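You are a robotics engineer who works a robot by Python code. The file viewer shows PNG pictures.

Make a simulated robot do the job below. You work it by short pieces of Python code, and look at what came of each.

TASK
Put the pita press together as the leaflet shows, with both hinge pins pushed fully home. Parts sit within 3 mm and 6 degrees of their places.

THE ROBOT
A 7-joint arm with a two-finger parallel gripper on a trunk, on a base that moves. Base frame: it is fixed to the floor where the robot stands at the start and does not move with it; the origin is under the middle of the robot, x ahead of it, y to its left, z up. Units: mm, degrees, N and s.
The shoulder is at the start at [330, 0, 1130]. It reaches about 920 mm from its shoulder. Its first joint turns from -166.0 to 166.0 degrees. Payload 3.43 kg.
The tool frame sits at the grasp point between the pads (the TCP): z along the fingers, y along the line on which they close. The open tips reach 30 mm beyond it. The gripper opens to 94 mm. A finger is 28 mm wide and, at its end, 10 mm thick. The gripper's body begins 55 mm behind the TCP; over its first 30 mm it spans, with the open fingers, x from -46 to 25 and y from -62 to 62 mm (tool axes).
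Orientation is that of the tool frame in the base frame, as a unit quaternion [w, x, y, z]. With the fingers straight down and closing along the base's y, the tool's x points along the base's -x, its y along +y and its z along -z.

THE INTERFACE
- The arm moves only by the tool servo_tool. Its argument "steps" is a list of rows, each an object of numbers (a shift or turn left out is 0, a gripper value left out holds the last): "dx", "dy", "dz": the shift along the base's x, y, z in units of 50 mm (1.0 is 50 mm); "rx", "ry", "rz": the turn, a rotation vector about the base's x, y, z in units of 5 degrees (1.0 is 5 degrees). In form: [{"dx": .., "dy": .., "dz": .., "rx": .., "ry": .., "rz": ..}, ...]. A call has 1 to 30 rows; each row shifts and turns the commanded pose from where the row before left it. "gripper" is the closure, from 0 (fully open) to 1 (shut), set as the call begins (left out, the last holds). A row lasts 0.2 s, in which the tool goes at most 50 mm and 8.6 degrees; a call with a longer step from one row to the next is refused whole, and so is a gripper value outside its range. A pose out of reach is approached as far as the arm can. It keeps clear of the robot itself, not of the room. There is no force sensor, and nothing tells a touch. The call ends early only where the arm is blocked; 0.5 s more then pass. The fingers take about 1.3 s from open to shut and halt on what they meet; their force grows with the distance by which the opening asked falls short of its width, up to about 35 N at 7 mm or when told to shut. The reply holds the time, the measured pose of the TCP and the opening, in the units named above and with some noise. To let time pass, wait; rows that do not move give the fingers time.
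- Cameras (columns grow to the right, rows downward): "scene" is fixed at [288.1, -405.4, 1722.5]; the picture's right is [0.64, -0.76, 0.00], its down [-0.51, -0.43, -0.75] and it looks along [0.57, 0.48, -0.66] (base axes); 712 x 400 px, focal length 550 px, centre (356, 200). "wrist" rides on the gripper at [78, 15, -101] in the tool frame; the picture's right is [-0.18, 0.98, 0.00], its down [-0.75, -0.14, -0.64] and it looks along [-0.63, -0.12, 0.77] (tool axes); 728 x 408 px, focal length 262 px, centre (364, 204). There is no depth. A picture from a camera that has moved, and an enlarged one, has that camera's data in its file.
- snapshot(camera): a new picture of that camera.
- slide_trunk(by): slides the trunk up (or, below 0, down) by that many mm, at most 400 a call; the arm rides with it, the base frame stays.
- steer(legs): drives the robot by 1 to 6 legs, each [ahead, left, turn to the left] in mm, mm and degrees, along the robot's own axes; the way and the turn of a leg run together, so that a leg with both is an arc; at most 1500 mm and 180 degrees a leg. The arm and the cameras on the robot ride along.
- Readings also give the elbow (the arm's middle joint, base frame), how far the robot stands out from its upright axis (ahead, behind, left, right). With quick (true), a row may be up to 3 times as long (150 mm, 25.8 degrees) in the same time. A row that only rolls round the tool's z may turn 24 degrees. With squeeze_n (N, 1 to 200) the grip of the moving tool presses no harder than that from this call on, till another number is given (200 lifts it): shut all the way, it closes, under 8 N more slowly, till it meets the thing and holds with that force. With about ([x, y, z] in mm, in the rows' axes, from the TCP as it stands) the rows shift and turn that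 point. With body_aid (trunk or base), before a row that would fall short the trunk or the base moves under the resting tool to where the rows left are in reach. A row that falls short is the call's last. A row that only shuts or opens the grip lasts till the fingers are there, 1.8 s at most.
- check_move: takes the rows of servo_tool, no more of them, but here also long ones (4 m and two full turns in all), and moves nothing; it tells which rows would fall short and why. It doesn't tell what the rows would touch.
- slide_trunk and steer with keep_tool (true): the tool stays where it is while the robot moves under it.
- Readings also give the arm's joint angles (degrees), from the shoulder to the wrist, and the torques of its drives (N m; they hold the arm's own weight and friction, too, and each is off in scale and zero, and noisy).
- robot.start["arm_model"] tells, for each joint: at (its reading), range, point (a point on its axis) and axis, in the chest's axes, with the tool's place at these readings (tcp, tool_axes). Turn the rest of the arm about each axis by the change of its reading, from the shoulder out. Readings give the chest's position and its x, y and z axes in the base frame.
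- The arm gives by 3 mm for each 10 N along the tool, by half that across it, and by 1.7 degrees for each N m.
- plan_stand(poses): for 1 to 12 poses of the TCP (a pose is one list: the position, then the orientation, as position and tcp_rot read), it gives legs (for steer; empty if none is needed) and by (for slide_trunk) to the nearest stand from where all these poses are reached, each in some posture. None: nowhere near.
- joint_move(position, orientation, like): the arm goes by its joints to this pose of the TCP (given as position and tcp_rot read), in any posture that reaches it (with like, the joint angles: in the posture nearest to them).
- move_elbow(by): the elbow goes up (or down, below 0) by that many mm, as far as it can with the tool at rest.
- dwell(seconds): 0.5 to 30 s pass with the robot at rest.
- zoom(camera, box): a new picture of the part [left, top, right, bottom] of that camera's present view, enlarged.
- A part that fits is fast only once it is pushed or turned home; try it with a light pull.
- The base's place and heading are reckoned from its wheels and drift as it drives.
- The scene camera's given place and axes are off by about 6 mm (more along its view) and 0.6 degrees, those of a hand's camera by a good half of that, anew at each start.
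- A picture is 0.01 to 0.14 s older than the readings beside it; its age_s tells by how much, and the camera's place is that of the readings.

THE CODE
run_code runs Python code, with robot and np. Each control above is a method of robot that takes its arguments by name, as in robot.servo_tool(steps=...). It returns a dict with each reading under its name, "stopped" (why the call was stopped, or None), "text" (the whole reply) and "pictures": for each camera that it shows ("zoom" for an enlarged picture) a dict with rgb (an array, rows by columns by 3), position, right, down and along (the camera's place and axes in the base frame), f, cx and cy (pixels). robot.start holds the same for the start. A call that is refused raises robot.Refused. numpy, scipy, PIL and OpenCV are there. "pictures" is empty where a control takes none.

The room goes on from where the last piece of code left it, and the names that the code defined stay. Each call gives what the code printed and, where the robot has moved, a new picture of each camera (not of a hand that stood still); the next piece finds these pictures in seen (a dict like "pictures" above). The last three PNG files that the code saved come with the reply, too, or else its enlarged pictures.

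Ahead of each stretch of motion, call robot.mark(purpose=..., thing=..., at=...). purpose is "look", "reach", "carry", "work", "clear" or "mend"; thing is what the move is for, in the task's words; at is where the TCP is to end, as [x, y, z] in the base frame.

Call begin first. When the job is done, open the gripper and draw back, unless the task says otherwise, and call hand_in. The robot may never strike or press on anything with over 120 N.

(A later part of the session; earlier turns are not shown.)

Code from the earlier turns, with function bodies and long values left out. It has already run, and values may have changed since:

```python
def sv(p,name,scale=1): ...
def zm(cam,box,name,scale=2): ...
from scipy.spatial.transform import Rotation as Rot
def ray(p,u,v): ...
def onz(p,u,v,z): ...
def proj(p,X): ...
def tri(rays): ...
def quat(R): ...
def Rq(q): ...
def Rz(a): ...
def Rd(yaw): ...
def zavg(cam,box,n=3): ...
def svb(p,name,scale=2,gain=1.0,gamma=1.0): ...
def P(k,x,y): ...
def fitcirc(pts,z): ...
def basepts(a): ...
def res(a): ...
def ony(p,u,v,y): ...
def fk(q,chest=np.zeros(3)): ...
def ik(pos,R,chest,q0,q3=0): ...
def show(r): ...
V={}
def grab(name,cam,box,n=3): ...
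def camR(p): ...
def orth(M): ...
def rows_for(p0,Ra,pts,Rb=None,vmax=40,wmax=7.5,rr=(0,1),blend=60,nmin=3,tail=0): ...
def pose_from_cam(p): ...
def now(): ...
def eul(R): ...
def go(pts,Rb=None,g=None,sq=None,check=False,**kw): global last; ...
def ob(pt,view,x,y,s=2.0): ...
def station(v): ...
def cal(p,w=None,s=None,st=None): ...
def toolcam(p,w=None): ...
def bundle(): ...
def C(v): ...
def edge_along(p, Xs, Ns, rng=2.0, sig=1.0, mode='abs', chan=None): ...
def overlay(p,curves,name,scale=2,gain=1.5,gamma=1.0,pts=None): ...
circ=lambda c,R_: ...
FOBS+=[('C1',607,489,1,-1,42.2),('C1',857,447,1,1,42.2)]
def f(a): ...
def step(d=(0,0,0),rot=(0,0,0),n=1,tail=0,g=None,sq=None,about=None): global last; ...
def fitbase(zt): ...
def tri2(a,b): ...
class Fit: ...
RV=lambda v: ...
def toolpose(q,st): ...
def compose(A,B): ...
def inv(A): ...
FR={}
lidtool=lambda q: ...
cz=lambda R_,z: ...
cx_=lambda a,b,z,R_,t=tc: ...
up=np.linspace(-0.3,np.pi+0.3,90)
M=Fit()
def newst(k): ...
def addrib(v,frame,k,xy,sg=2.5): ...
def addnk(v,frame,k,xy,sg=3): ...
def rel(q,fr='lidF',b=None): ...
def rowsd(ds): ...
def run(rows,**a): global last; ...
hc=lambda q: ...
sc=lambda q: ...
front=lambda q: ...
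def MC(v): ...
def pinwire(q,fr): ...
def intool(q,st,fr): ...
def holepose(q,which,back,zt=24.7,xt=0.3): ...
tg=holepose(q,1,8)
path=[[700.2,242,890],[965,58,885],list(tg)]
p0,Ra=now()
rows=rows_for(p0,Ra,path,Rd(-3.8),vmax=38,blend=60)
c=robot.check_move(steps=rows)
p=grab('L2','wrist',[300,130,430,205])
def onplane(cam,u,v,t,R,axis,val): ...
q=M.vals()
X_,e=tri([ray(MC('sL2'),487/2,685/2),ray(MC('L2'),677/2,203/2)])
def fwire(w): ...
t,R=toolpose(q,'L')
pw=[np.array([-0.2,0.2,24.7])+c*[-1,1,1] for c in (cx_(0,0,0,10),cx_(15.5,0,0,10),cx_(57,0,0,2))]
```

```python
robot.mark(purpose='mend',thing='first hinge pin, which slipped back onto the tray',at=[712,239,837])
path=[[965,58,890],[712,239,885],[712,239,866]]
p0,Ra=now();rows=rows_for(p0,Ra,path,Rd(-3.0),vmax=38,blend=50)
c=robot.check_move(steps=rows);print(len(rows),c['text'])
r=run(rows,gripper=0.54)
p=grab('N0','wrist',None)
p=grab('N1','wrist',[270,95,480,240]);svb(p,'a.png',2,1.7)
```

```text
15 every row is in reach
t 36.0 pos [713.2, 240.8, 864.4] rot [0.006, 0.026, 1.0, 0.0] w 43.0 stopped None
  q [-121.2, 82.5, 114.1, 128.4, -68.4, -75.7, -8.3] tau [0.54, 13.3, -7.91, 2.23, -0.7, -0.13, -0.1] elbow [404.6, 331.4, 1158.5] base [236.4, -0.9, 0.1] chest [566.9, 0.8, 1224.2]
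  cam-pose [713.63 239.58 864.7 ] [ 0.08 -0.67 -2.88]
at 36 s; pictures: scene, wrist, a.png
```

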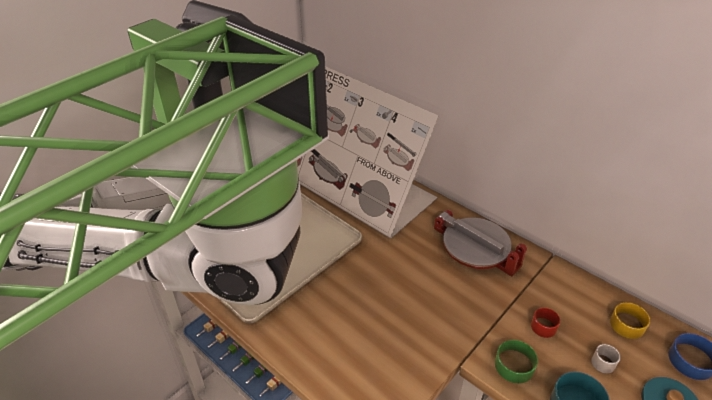

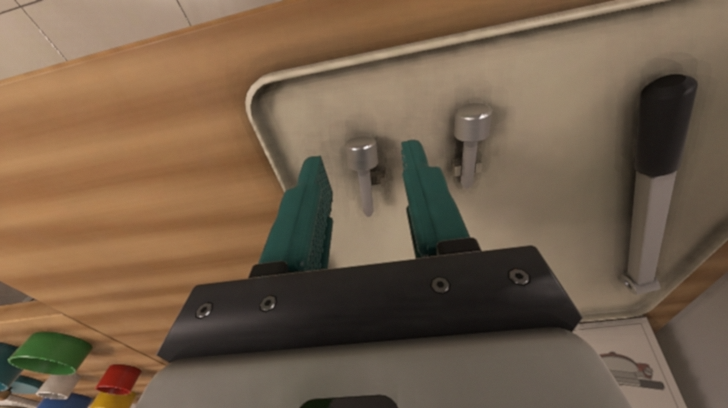

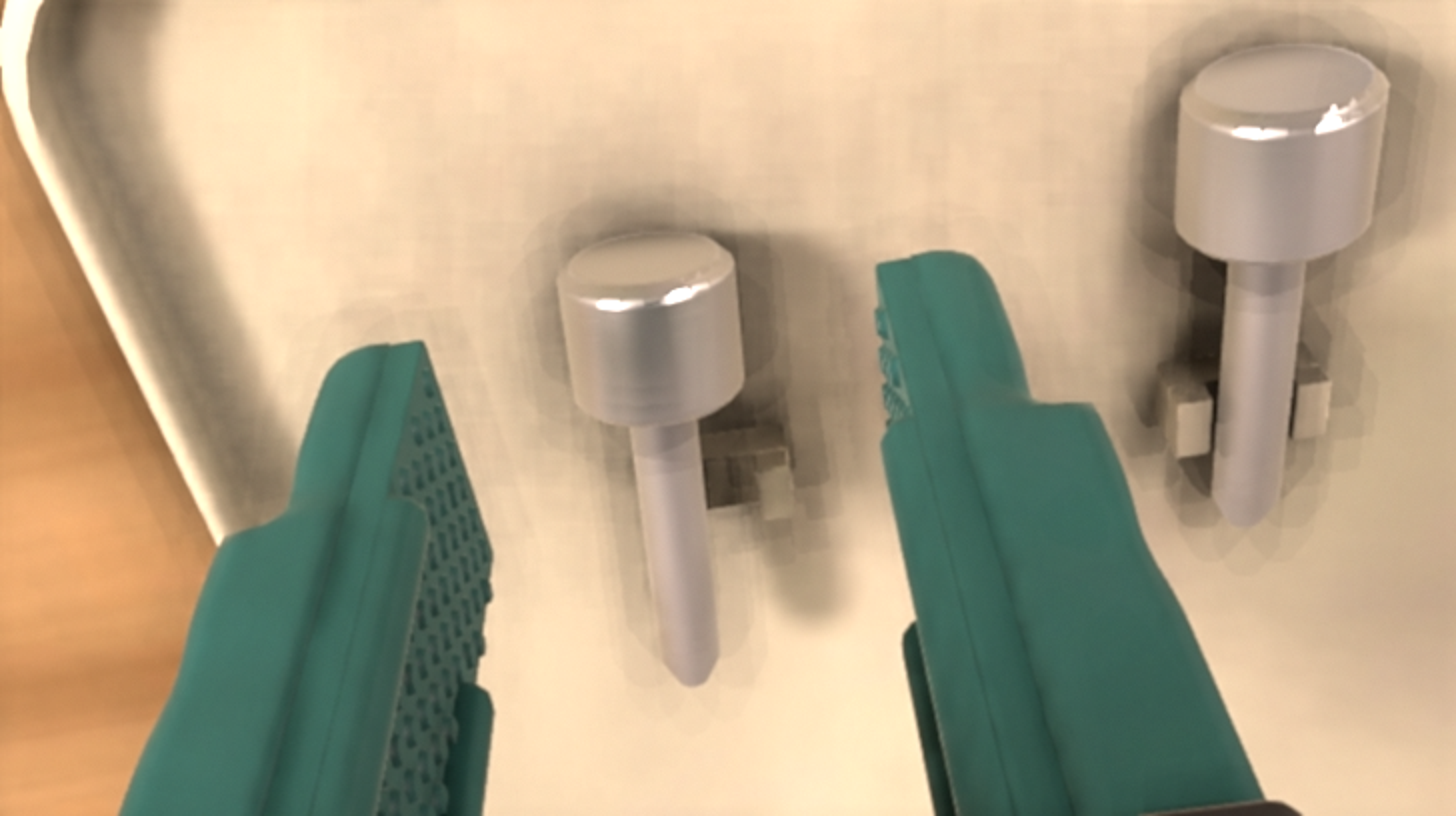

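```python
M.obs=[o for o in M.obs if o[2]!='tool']
M.p('dl',1.5,1.5)
def fob(v,u,vv,sx,sy,wd): M.add(v,'pt','tool',lambda q:[sx*q['fg'][0],sy*(wd+q['dl'])/2,q['fg'][1]],[u,vv],3)
for o in FOBS: fob(*o)
for u,vv,sx,sy in [(494,193,1,-1),(919,122,1,1),(561,398,-1,-1)]: fob('J1',u,vv,sx,sy,41.5)
fob('K1',505,81,1,-1,18.7);fob('K1',755,37,1,1,18.7);fob('N1',423,340,1,-1,43.1);fob('N1',876,265,1,1,43.1);fob('N1',494,553,-1,-1,43.1)
FR['toolL']=lambda q:toolpose(q,'L')
M.add('sL2','pt','toolL',lambda q:[q['fg'][0],0,q['fg'][1]],[487,685],4)
M.p('scr',[22.8,-61.3,39.3,21.8],3)
for s,wv,k,sg in zip([(270,90),(370,151),(622,307),(729,373)],[(519,276),(441,285),(267.5,302.5),(204.5,310.5)],[2,3,3,2],[1,1,-1,-1]):
    M.add('sL2','pt','toolL',lambda q,k=k,sg=sg:[q['scr'][0],sg*q['scr'][k],q['scr'][1]],s,2.5)
    M.add('L0','pt','tool',lambda q,k=k,sg=sg:[q['scr'][0],sg*q['scr'][k],q['scr'][1]],np.array(wv)*2,3)
newst('N')
Ryz=lambda pit,yaw: Rz(yaw)@Rot.from_euler('y',-pit,degrees=True).as_matrix()
M.p('pN',[707,238,812,-9,9]);FR['pN']=lambda q:(q['pN'][:3],Ryz(q['pN'][4],q['pN'][3]))
M.add('N1','pt','pL',lambda q:[0,0,0],[1284,79],3);M.add('N1','cyl','pL',hc,[(1179,120),(1175,200),(1387,120),(1375,200)],3)
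M.add('N1','cyl','pL',sc,[(1226,280),(1213,480),(1304,280),(1283,480)],3)
M.add('N1','cv','pL',lambda q:cx_(q['Lp'],0,0,2,up),[(1242,527)],4)
M.add('N1','cv','pL',lambda q:cx_(q['Lh'],0,0,q['Rh']-.3,up),[(1265,263),(1200,250),(1340,248)],4)
for k,xy in dict(cRp=(778,492),cLm=(1194,428)).items(): M.add('N1','pt','world',lambda q,k=k:q[k],xy,4)
M.add('N1','pt','pN',lambda q:[0,0,0],[645,260],3);M.add('N1','cyl','pN',hc,[(560,310),(572,390),(737,290),(744,370)],3)
M.add('N1','cyl','pN',sc,[(632,450),(660,640),(700,440),(719,640)],3)
M.add('N1','cv','pN',lambda q:cx_(q['Lp'],0,0,2,up),[(694,686)],4)
M.add('N1','cv','pN',lambda q:cx_(q['Lh'],0,0,q['Rh']-.3,up),[(650,427),(600,420),(720,407)],4)
M.add('N1','cv','pN',lambda q:cx_(0,0,0,8.5),[(645,233),(570,270),(720,250),(645,287)],4)
M.add('sL3','cyl','pN',hc,[(850,697),(930,635)],5)
M.extra.append(lambda q:(q['pN'][2]+1.5*np.sin(np.radians(q['pN'][4]))-10*np.cos(np.radians(q['pN'][4]))-(q['pL'][2]-10))/0.4)
q=M.solve();M.rep('w','s','fg','dl','scr','stN','pN','pL','cRm','lp','bp','lt','Lh','Lp')
print(toolpose(q,'N')[0],eul(toolpose(q,'N')[1]));print(*M.err(lambda q:intool(q,'J','pR')))
overlay(MC('N1'),pinwire(q,'pN')+pinwire(q,'pL'),'a.png',gain=1.5)
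```

```text
rms 0.46 n 547
    B1 pt tool [1093.  548.] [ 1.2 -6.7]
w [ 3.16 -1.43  1.81 -0.29 -0.07 -0.31] [0.47 0.23 0.83 0.08 0.12 0.1 ]
s [ 10.74   1.3  -10.87   0.06  -0.1    0.3 ] [2.76 2.94 2.54 0.12 0.13 0.12]
fg [13.57 29.96] [0.13 0.65]
dl [1.81] [0.28]
scr [ 24.02 -63.99  39.46  21.75] [0.56 0.84 0.25 0.21]
stN [ 0.29 -0.3  -0.04 -0.01 -0.01  0.  ] [0.5  0.42 0.6  0.12 0.12 0.11]
pN [706.25 238.45 814.34  -7.14   7.74] [0.64 0.47 1.05 0.38 1.01]
pL [701.81 306.44 814.52  -2.65] [0.6  0.45 1.02 0.25]
cRm [740.17 232.52 814.09] [0.56 0.45 1.02]
lp [888.39 260.26 804.69  86.46] [0.53 0.44 1.12 0.14]
bp [1138.84  -48.93  821.98   -3.63] [0.46 0.53 1.   0.13]
lt [-19.93   0.25  36.98  -0.     0.19  -0.03] [0.39 0.25 1.08 0.3  0.21 0.16]
Lh [15.46] [0.21]
Lp [56.65] [0.37]
[713.91817919 239.28381239 864.6570824 ] [ 0.07 -0.68 -2.87]
[ 1.32  0.31 23.64  0.53 -0.01] [0.54 0.17 0.95 0.29 0.12]
at 36 s; pictures: a.png
```

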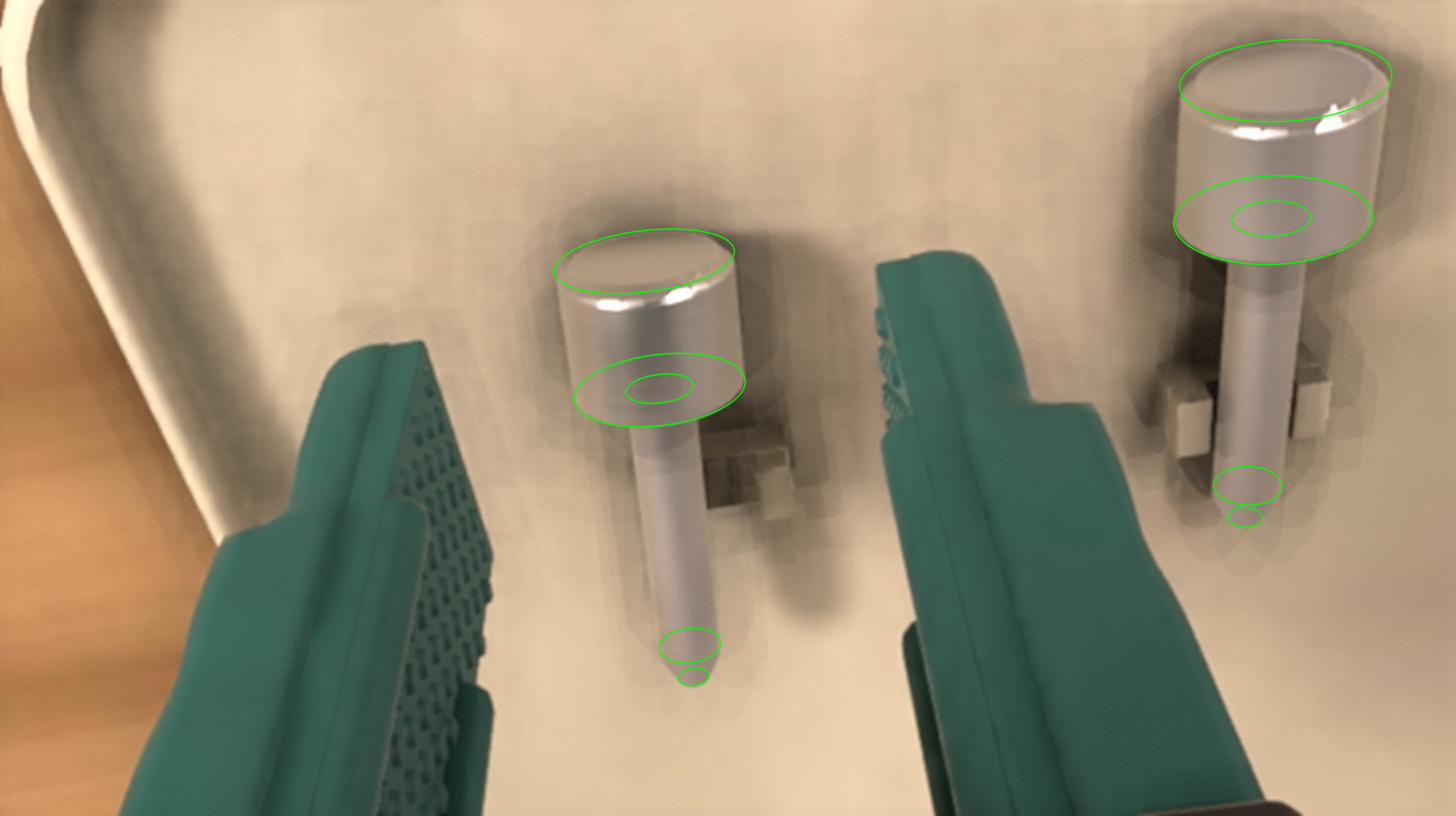

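```python
robot.mark(purpose='reach',thing='first hinge pin',at=[710,306,836])
r=go([[709.6,306.1,866],[709.6,306.1,837.5]],Rd(-2.7),vmax=22,blend=14)
p=grab('O1','wrist',[305,125,445,245]);svb(p,'a.png',2,1.7)
```

```text
t 37.7 pos [708.2, 306.9, 836.8] rot [-0.001, 0.026, 1.0, 0.001] w 43.0 stopped None
  q [-122.1, 81.9, 115.4, 115.8, -70.7, -71.3, 4.3] tau [0.34, 15.52, -9.31, 1.84, -0.68, -0.16, -0.18] elbow [399.0, 325.0, 1161.9] base [236.4, -0.9, 0.1] chest [567.4, 0.3, 1227.1]
  n 6 cam-pose [710.33 305.04 837.52] [ 0.03  0.12 -2.89] err [ 0.73 -1.06  0.02]
at 38 s; pictures: scene, wrist, a.png
```

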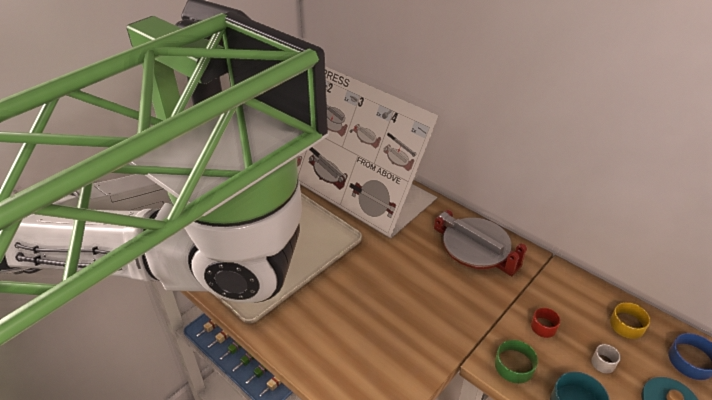

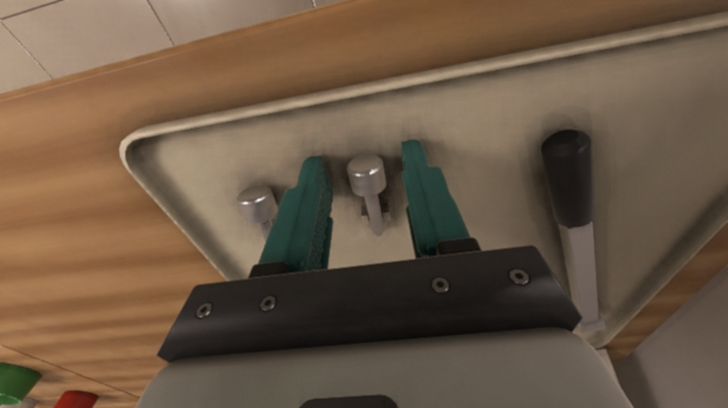

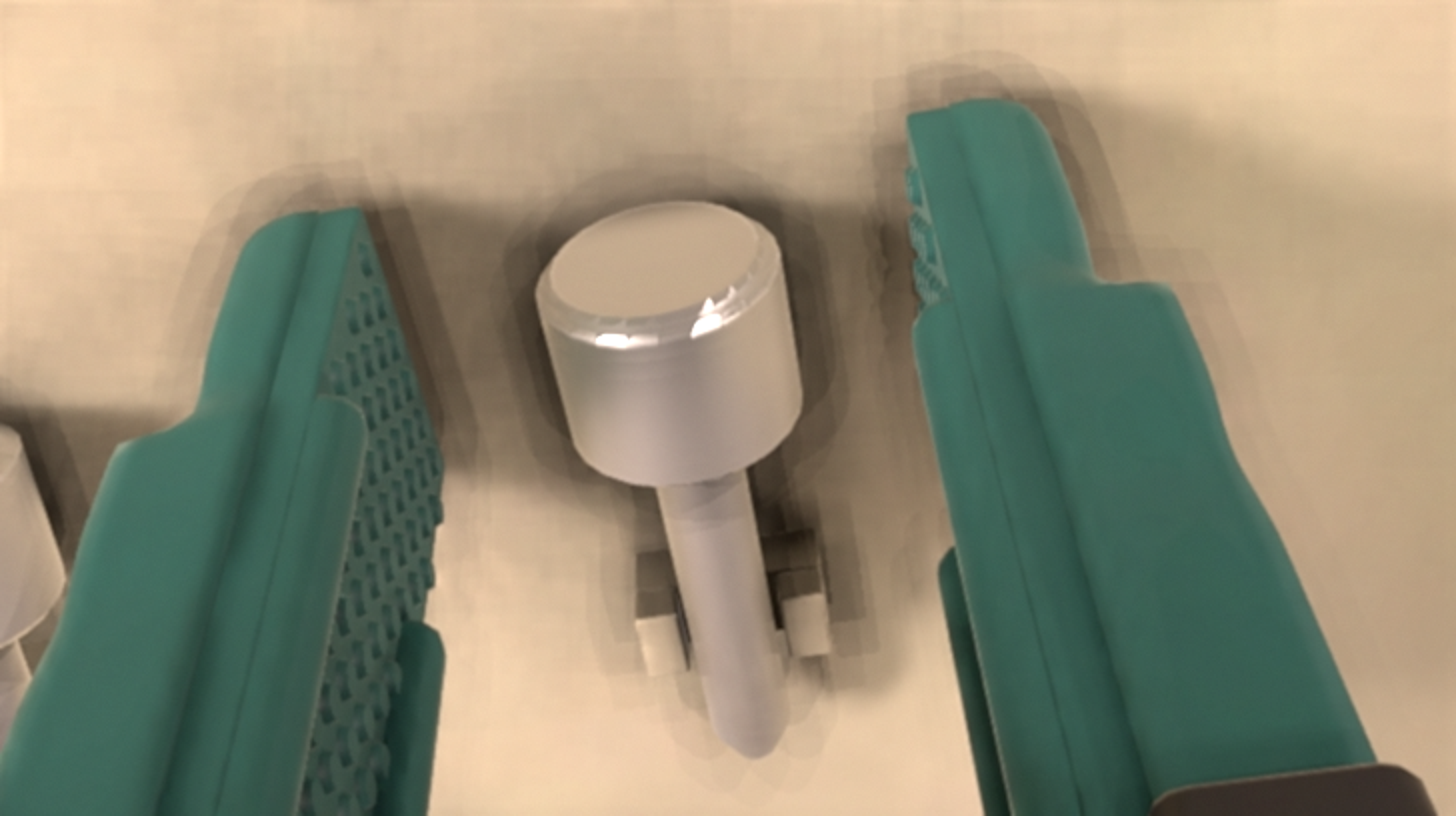

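```python
newst('O')
M.add('O1','pt','pL',lambda q:[0,0,0],[655,260],3);M.add('O1','cyl','pL',hc,[(545,335),(570,435),(787,290),(801,385)],3)
M.add('O1','cyl','pL',sc,[(661,510),(709,710),(751,490),(788,700)],3)
M.add('O1','cv','pL',lambda q:cx_(q['Lp'],0,0,2,up),[(758,757)],4)
M.add('O1','cv','pL',lambda q:cx_(q['Lh'],0,0,q['Rh']-.3,up),[(670,487),(610,478),(765,458)],4)
M.add('O1','pt','world',lambda q:q['cLm'],(663,645),4)
q=M.solve();M.rep('w','fg','stO','pL');print(*M.err(lambda q:intool(q,'O','pL')));print(*M.err(lambda q:q['fg'][1]-intool(q,'O','pL')[2]))
```

```text
rms 0.45 n 569
    B1 pt tool [1093.  548.] [ 1.2 -6.7]
w [ 3.16 -1.43  1.81 -0.29 -0.08 -0.3 ] [0.46 0.22 0.83 0.08 0.11 0.1 ]
fg [13.57 29.96] [0.13 0.65]
stO [-0.15 -0.07  0.16 -0.   -0.01  0.02] [0.52 0.4  0.6  0.12 0.12 0.11]
pL [701.89 306.49 814.46  -2.74] [0.56 0.4  0.99 0.2 ]
[ 8.3   1.08 23.24  0.13 -0.11] [0.62 0.15 1.05 0.21 0.12]
[6.71] [0.88]
at 38 s; pictures: none, as the robot has not moved
```

```python
r=step((0,1.1,-2.8),(0,0,0),n=1,tail=5,g=1.0,sq=16)
p=grab('P1','wrist',[305,125,445,245],2);svb(p,'a.png',2,1.7)
if 15<r['width']<22:
    robot.mark(purpose='carry',thing='first hinge pin to the low fork',at=[1067,52,853])
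    r=run(rowsd([(0,0,1),(0,0,2),(0,0,2),(0,0,1)]))
    p=grab('Q1','wrist',[305,125,445,245],1);svb(p,'b.png',2,1.7)
```

```text
t 39.4 pos [707.9, 307.6, 835.1] rot [-0.001, 0.026, 1.0, 0.0] w 19.2 stopped None
  q [-122.1, 81.7, 115.5, 115.3, -70.7, -71.2, 4.7] tau [0.14, 15.11, -8.79, 1.8, -0.66, -0.09, -0.14] elbow [401.6, 328.6, 1157.0] base [236.4, -0.9, 0.1] chest [567.4, 0.3, 1227.0]
  cam-pose [709.26 307.38 835.94] [-0.01  0.04 -2.89]
t 40.5 pos [708.0, 307.1, 839.8] rot [-0.001, 0.026, 1.0, 0.0] w 19.0 stopped None
  q [-122.3, 82.2, 115.1, 116.0, -71.1, -71.5, 4.6] tau [0.16, 15.65, -8.66, 1.6, -0.95, -0.2, -0.05] elbow [399.5, 326.1, 1161.0] base [236.4, -0.9, 0.1] chest [567.4, 0.3, 1227.1]
  cam-pose [707.68 305.56 841.96] [-0.01  0.03 -2.91]
at 41 s; pictures: scene, wrist, a.png, b.png
```

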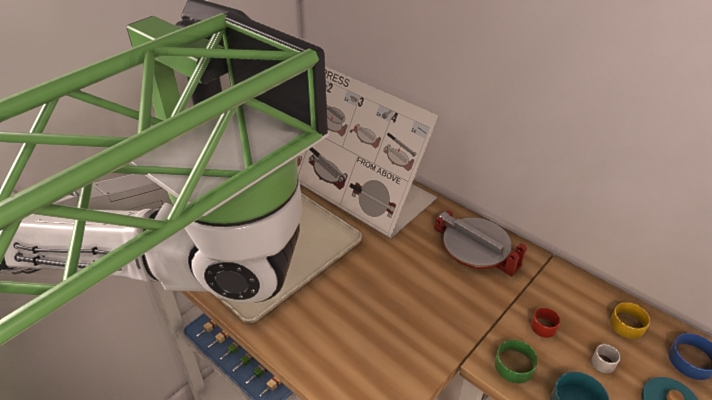

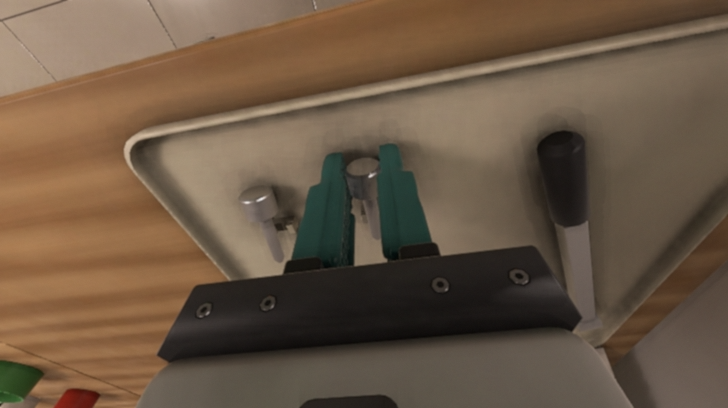

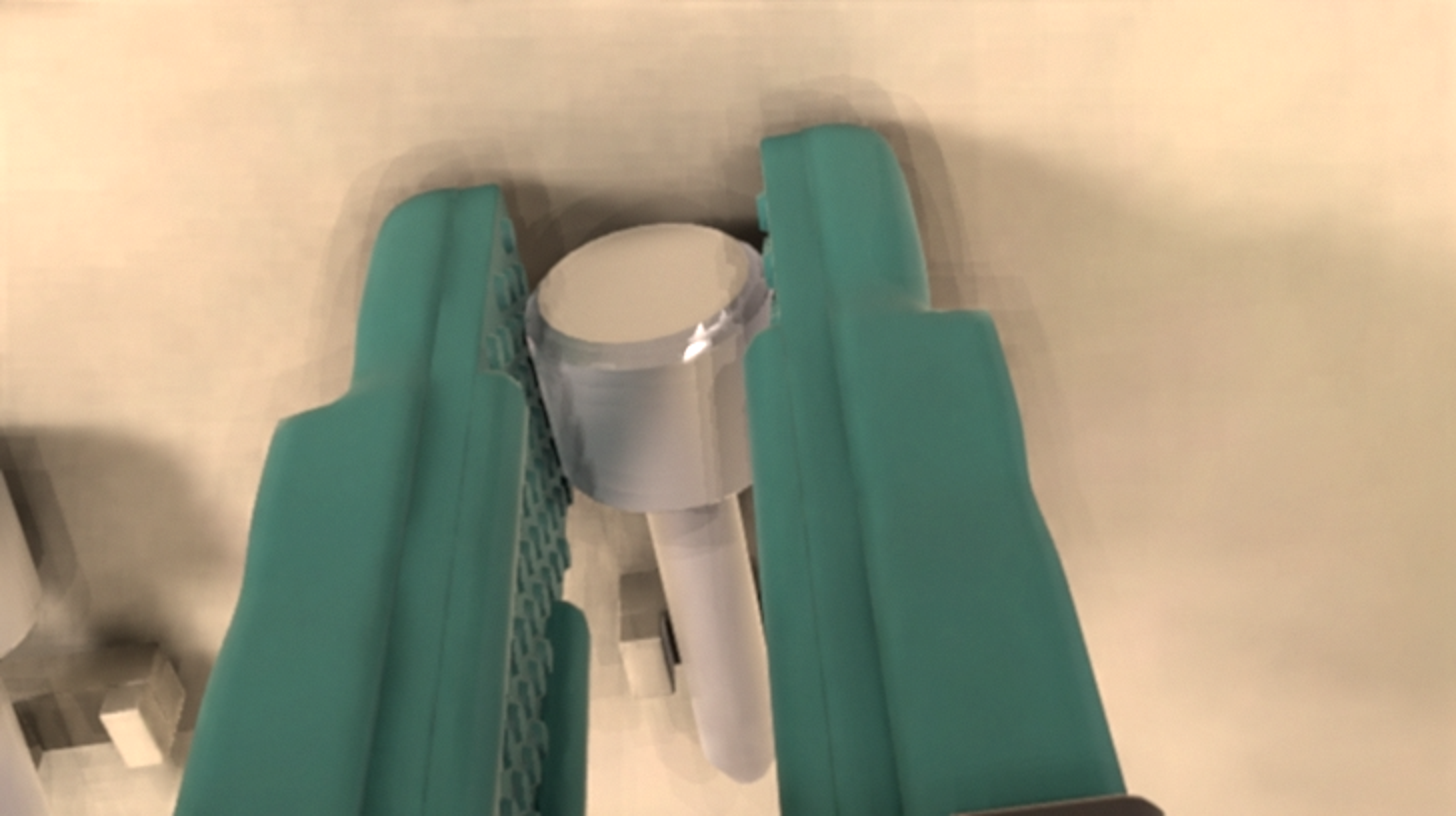

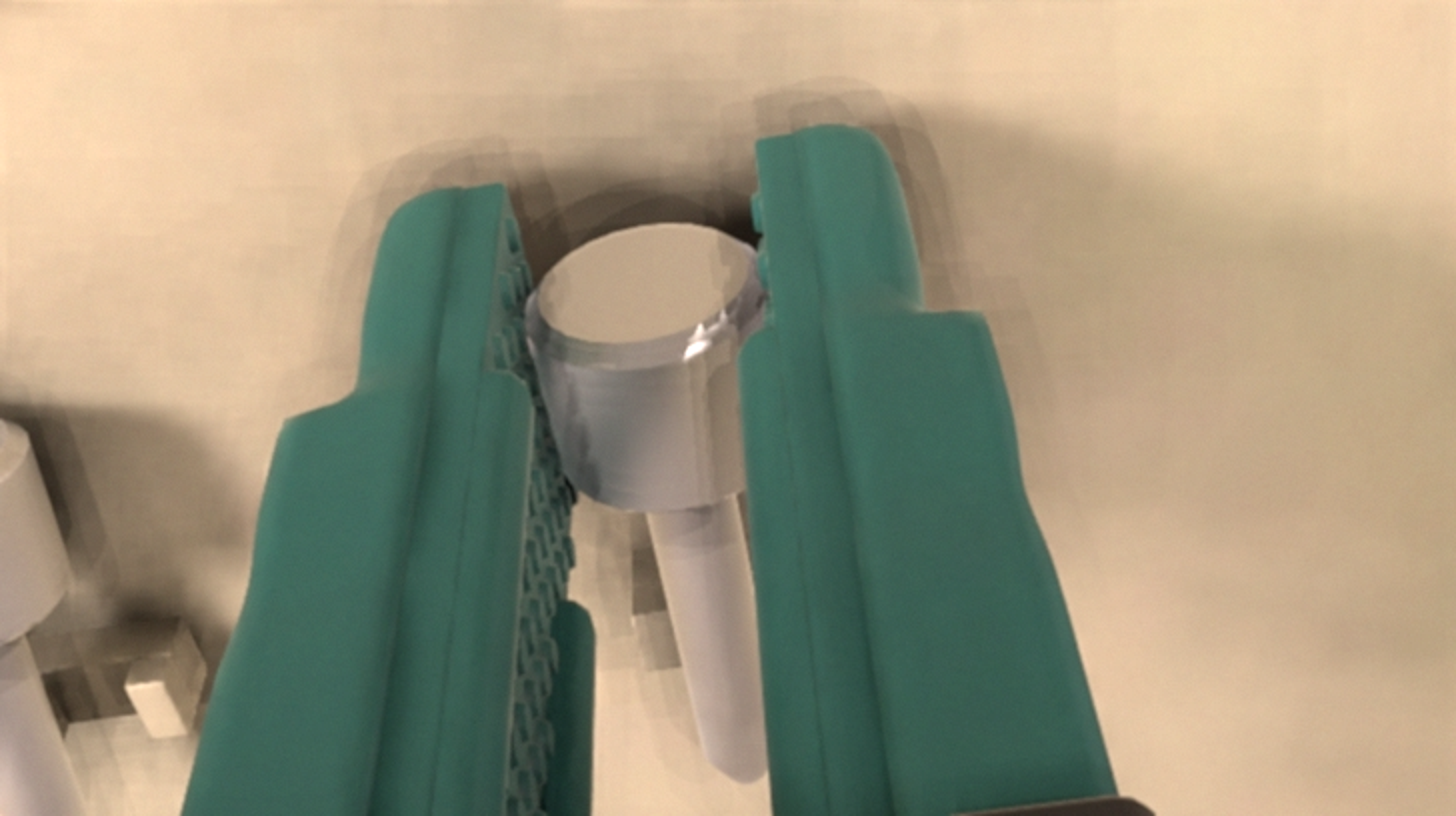

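```python
r=run(rowsd([(0,0,1.5),(0,0,2.5),(0,0,2.5),(0,0,1.5)]))
p=grab('R1','wrist',[305,125,445,245],2);svb(p,'b.png',2,1.7)
```

```text
t 41.8 pos [708.9, 307.2, 849.8] rot [-0.001, 0.026, 1.0, 0.0] w 19.0 stopped None
  q [-122.4, 82.9, 114.2, 116.6, -72.1, -72.2, 4.4] tau [-0.03, 15.59, -8.67, 1.33, -0.92, 0.02, 0.02] elbow [396.4, 326.2, 1166.4] base [236.4, -0.9, 0.1] chest [567.4, 0.3, 1227.1]
  cam-pose [709.02 306.55 851.15] [-0.08  0.12 -2.9 ]
at 42 s; pictures: scene, wrist, b.png
```

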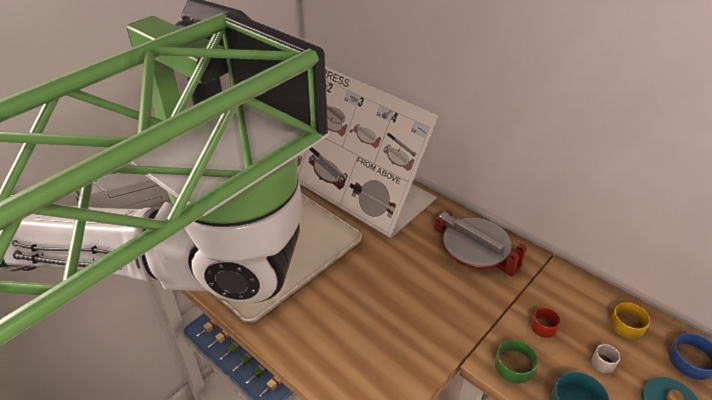

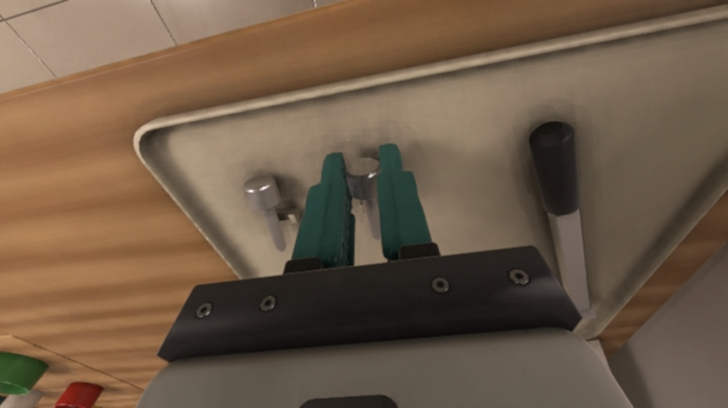

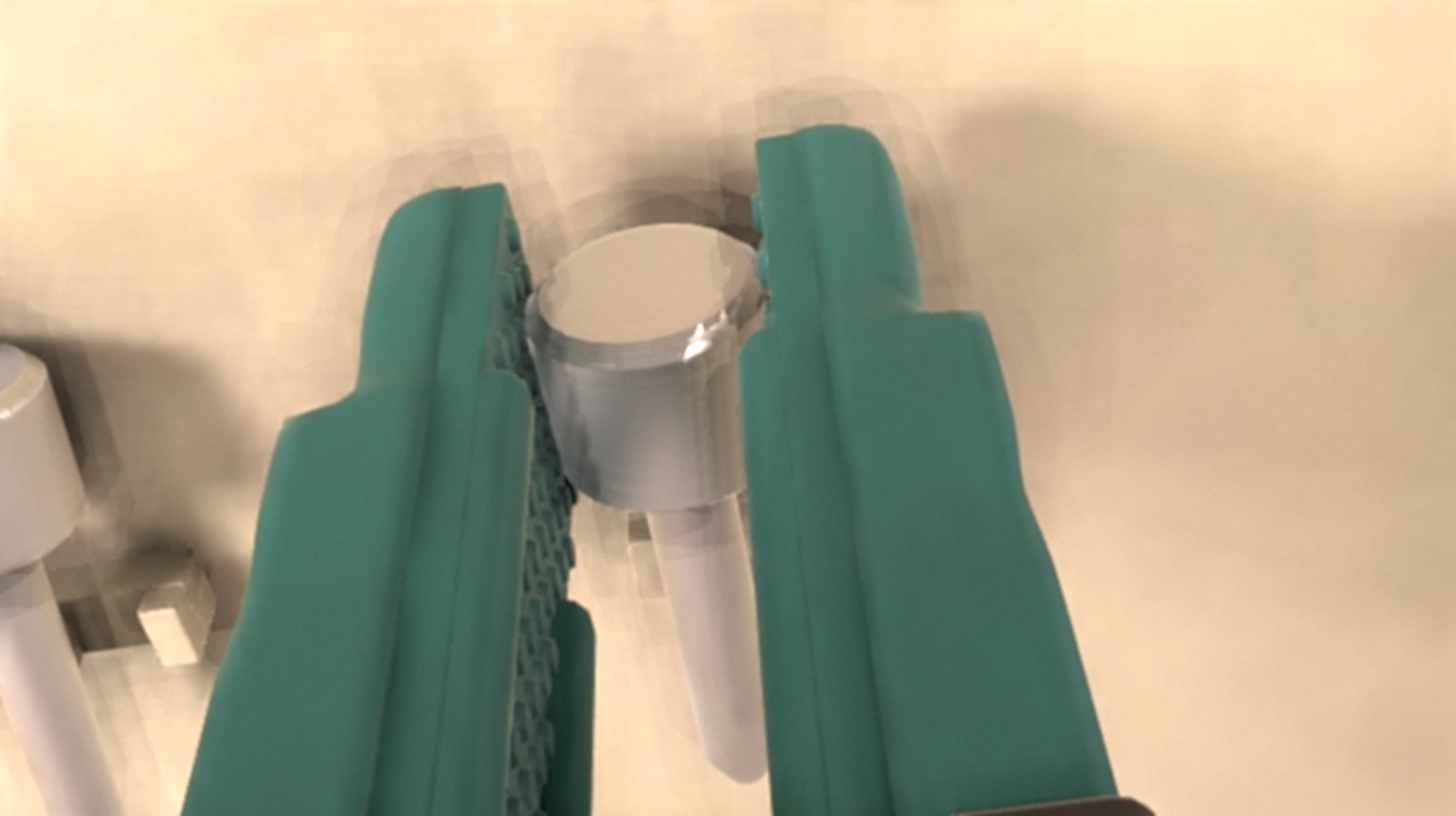

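```python
RPT=np.diag([-1.,1,-1])  # pin axes in tool axes
def pintool(k): return lambda q:(q[k][:3],RPT@Ryz(q[k][4],q[k][3]))
M.p('pt1',[8,0,20.7,0,0],[3,1,3,1,0.5])
def toolfr(k):
    def wrap(fn,kind):
        def g(q):
            t,R=pintool(k)(q);G=fn(q)
            if kind=='cyl': return (t+R@np.array(G[0],float),t+R@np.array(G[1],float),G[2])
            return t+np.array(G,float)@R.T
        return g
    return wrap
def addpin_tool(v,k,kind,fn,pts,sg=3): M.add(v,kind,'tool',toolfr(k)(fn,kind),pts,sg)
addpin_tool('R1','pt1','pt',lambda q:[0,0,0],[644,283])
addpin_tool('R1','pt1','cv',lambda q:cx_(0,0,0,8.55),[(665,223),(539,300),(748,262),(625,343)],4)
addpin_tool('R1','pt1','cyl',hc,[(535,358),(560,460)])
addpin_tool('R1','pt1','cyl',sc,[(652,535),(700,740),(740,510),(764,650)])
addpin_tool('R1','pt1','cv',lambda q:cx_(q['Lp'],0,0,2,up),[(748,782)],4)
addpin_tool('R1','pt1','cv',lambda q:cx_(q['Lh'],0,0,q['Rh']-.3,up),[(660,512),(600,502),(735,493)],4)
q=M.solve();M.rep('pt1','bp')
def pin_target(q,k,which,back):
    # tool pose that puts the pin coaxial with the bore, tip 'back' mm before the near cheek
    B=FR['base'](q);Pp=(np.array([-q['wb']-back-q['Lp'],q['L']*which,q['hl'] if which>0 else q['ht']]),np.eye(3))
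    return compose(compose(B,Pp),inv(pintool(k)(q)))
tg,Rg_=pin_target(q,'pt1',1,8);print(tg,eul(Rg_))
path=[[709,306,876],[965,58,876],list(tg)]
p0,Ra=now();rows=rows_for(p0,Ra,path,Rg_,vmax=28,blend=50)
c=robot.check_move(steps=rows);print(len(rows),c['text'])
if 'every row' in c['text']:
    robot.mark(purpose='carry',thing='first hinge pin to the low fork',at=[float(x) for x in tg.round()])
    r=run(rows)
    p=grab('T1','wrist',[305,150,445,270]);svb(p,'a.png',2,1.9,0.8)
    p=grab('sT2','scene',[398,205,463,250]);svb(p,'b.png',2,1.6,0.8)
```

```text
rms 0.45 n 590
    B1 pt tool [1093.  548.] [ 1.2 -6.7]
pt1 [ 7.71  0.15 21.09 -0.21  0.11] [0.74 0.2  1.2  0.29 0.41]
bp [1138.84  -48.92  822.01   -3.62] [0.46 0.53 0.98 0.13]
[1067.46860006   51.57812154  853.79245982] [ 0.    0.11 -3.42]
22 every row is in reach
t 46.4 pos [1068.3, 53.3, 852.2] rot [-0.004, 0.029, 1.0, 0.0] w 19.0 stopped None
  q [-52.1, 71.2, 94.2, 83.5, -71.8, -84.2, -29.5] tau [0.11, 18.06, -10.46, 1.22, -0.82, 0.0, -0.02] elbow [809.5, 252.6, 1103.5] base [236.4, -0.9, 0.1] chest [567.8, 0.1, 1226.0]
  cam-pose [1067.89   53.41  852.64] [ 0.05  0.4  -3.34]
at 46 s; pictures: scene, wrist, a.png, b.png
```

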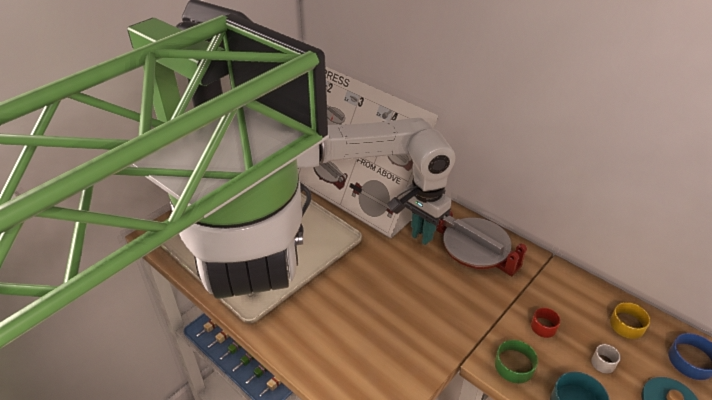

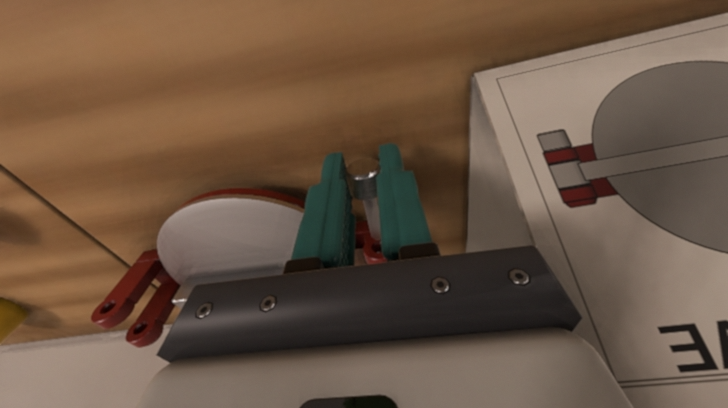

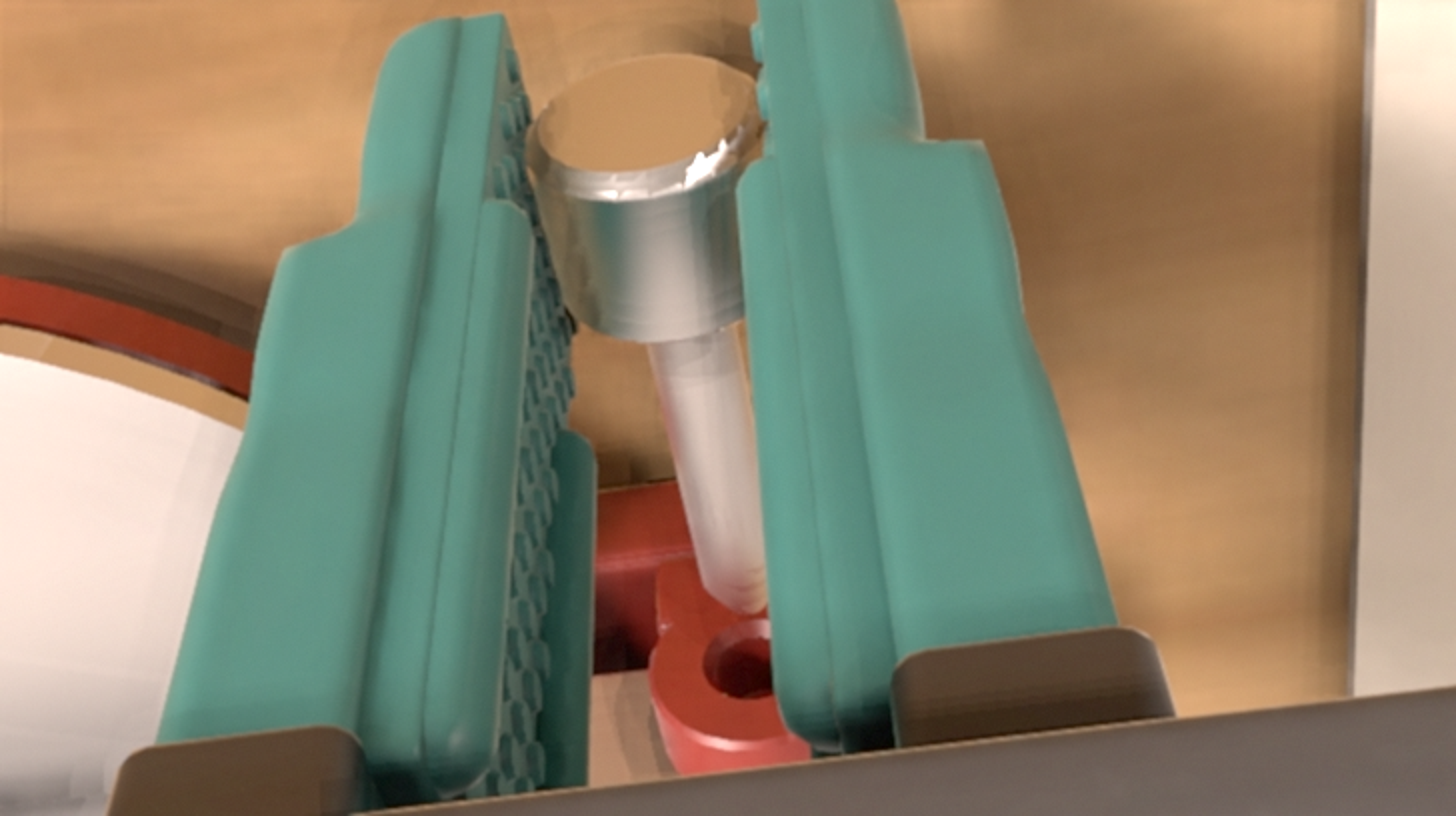

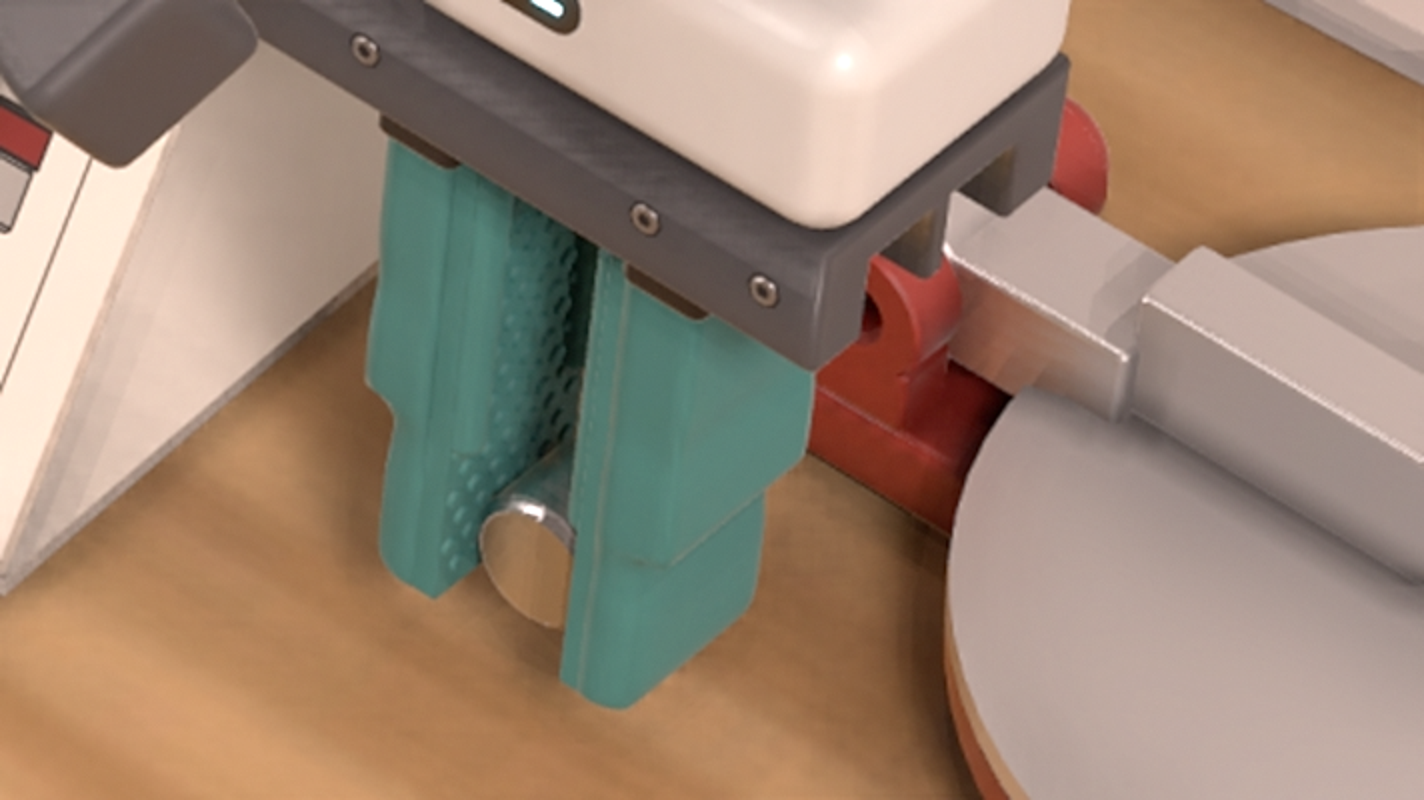

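```python
p=grab('T2','wrist',[345,220,405,270]);svb(p,'a.png',2,2.0,0.8)
p=grab('T3','wrist',[80,240,200,355]);svb(p,'b.png',2,2.6,0.8)
p=grab('T4','wrist',[140,175,320,295]);svb(p,'c.png',2,2.0,0.8)
```

```text
at 46 s; pictures: a.png, b.png, c.png
```

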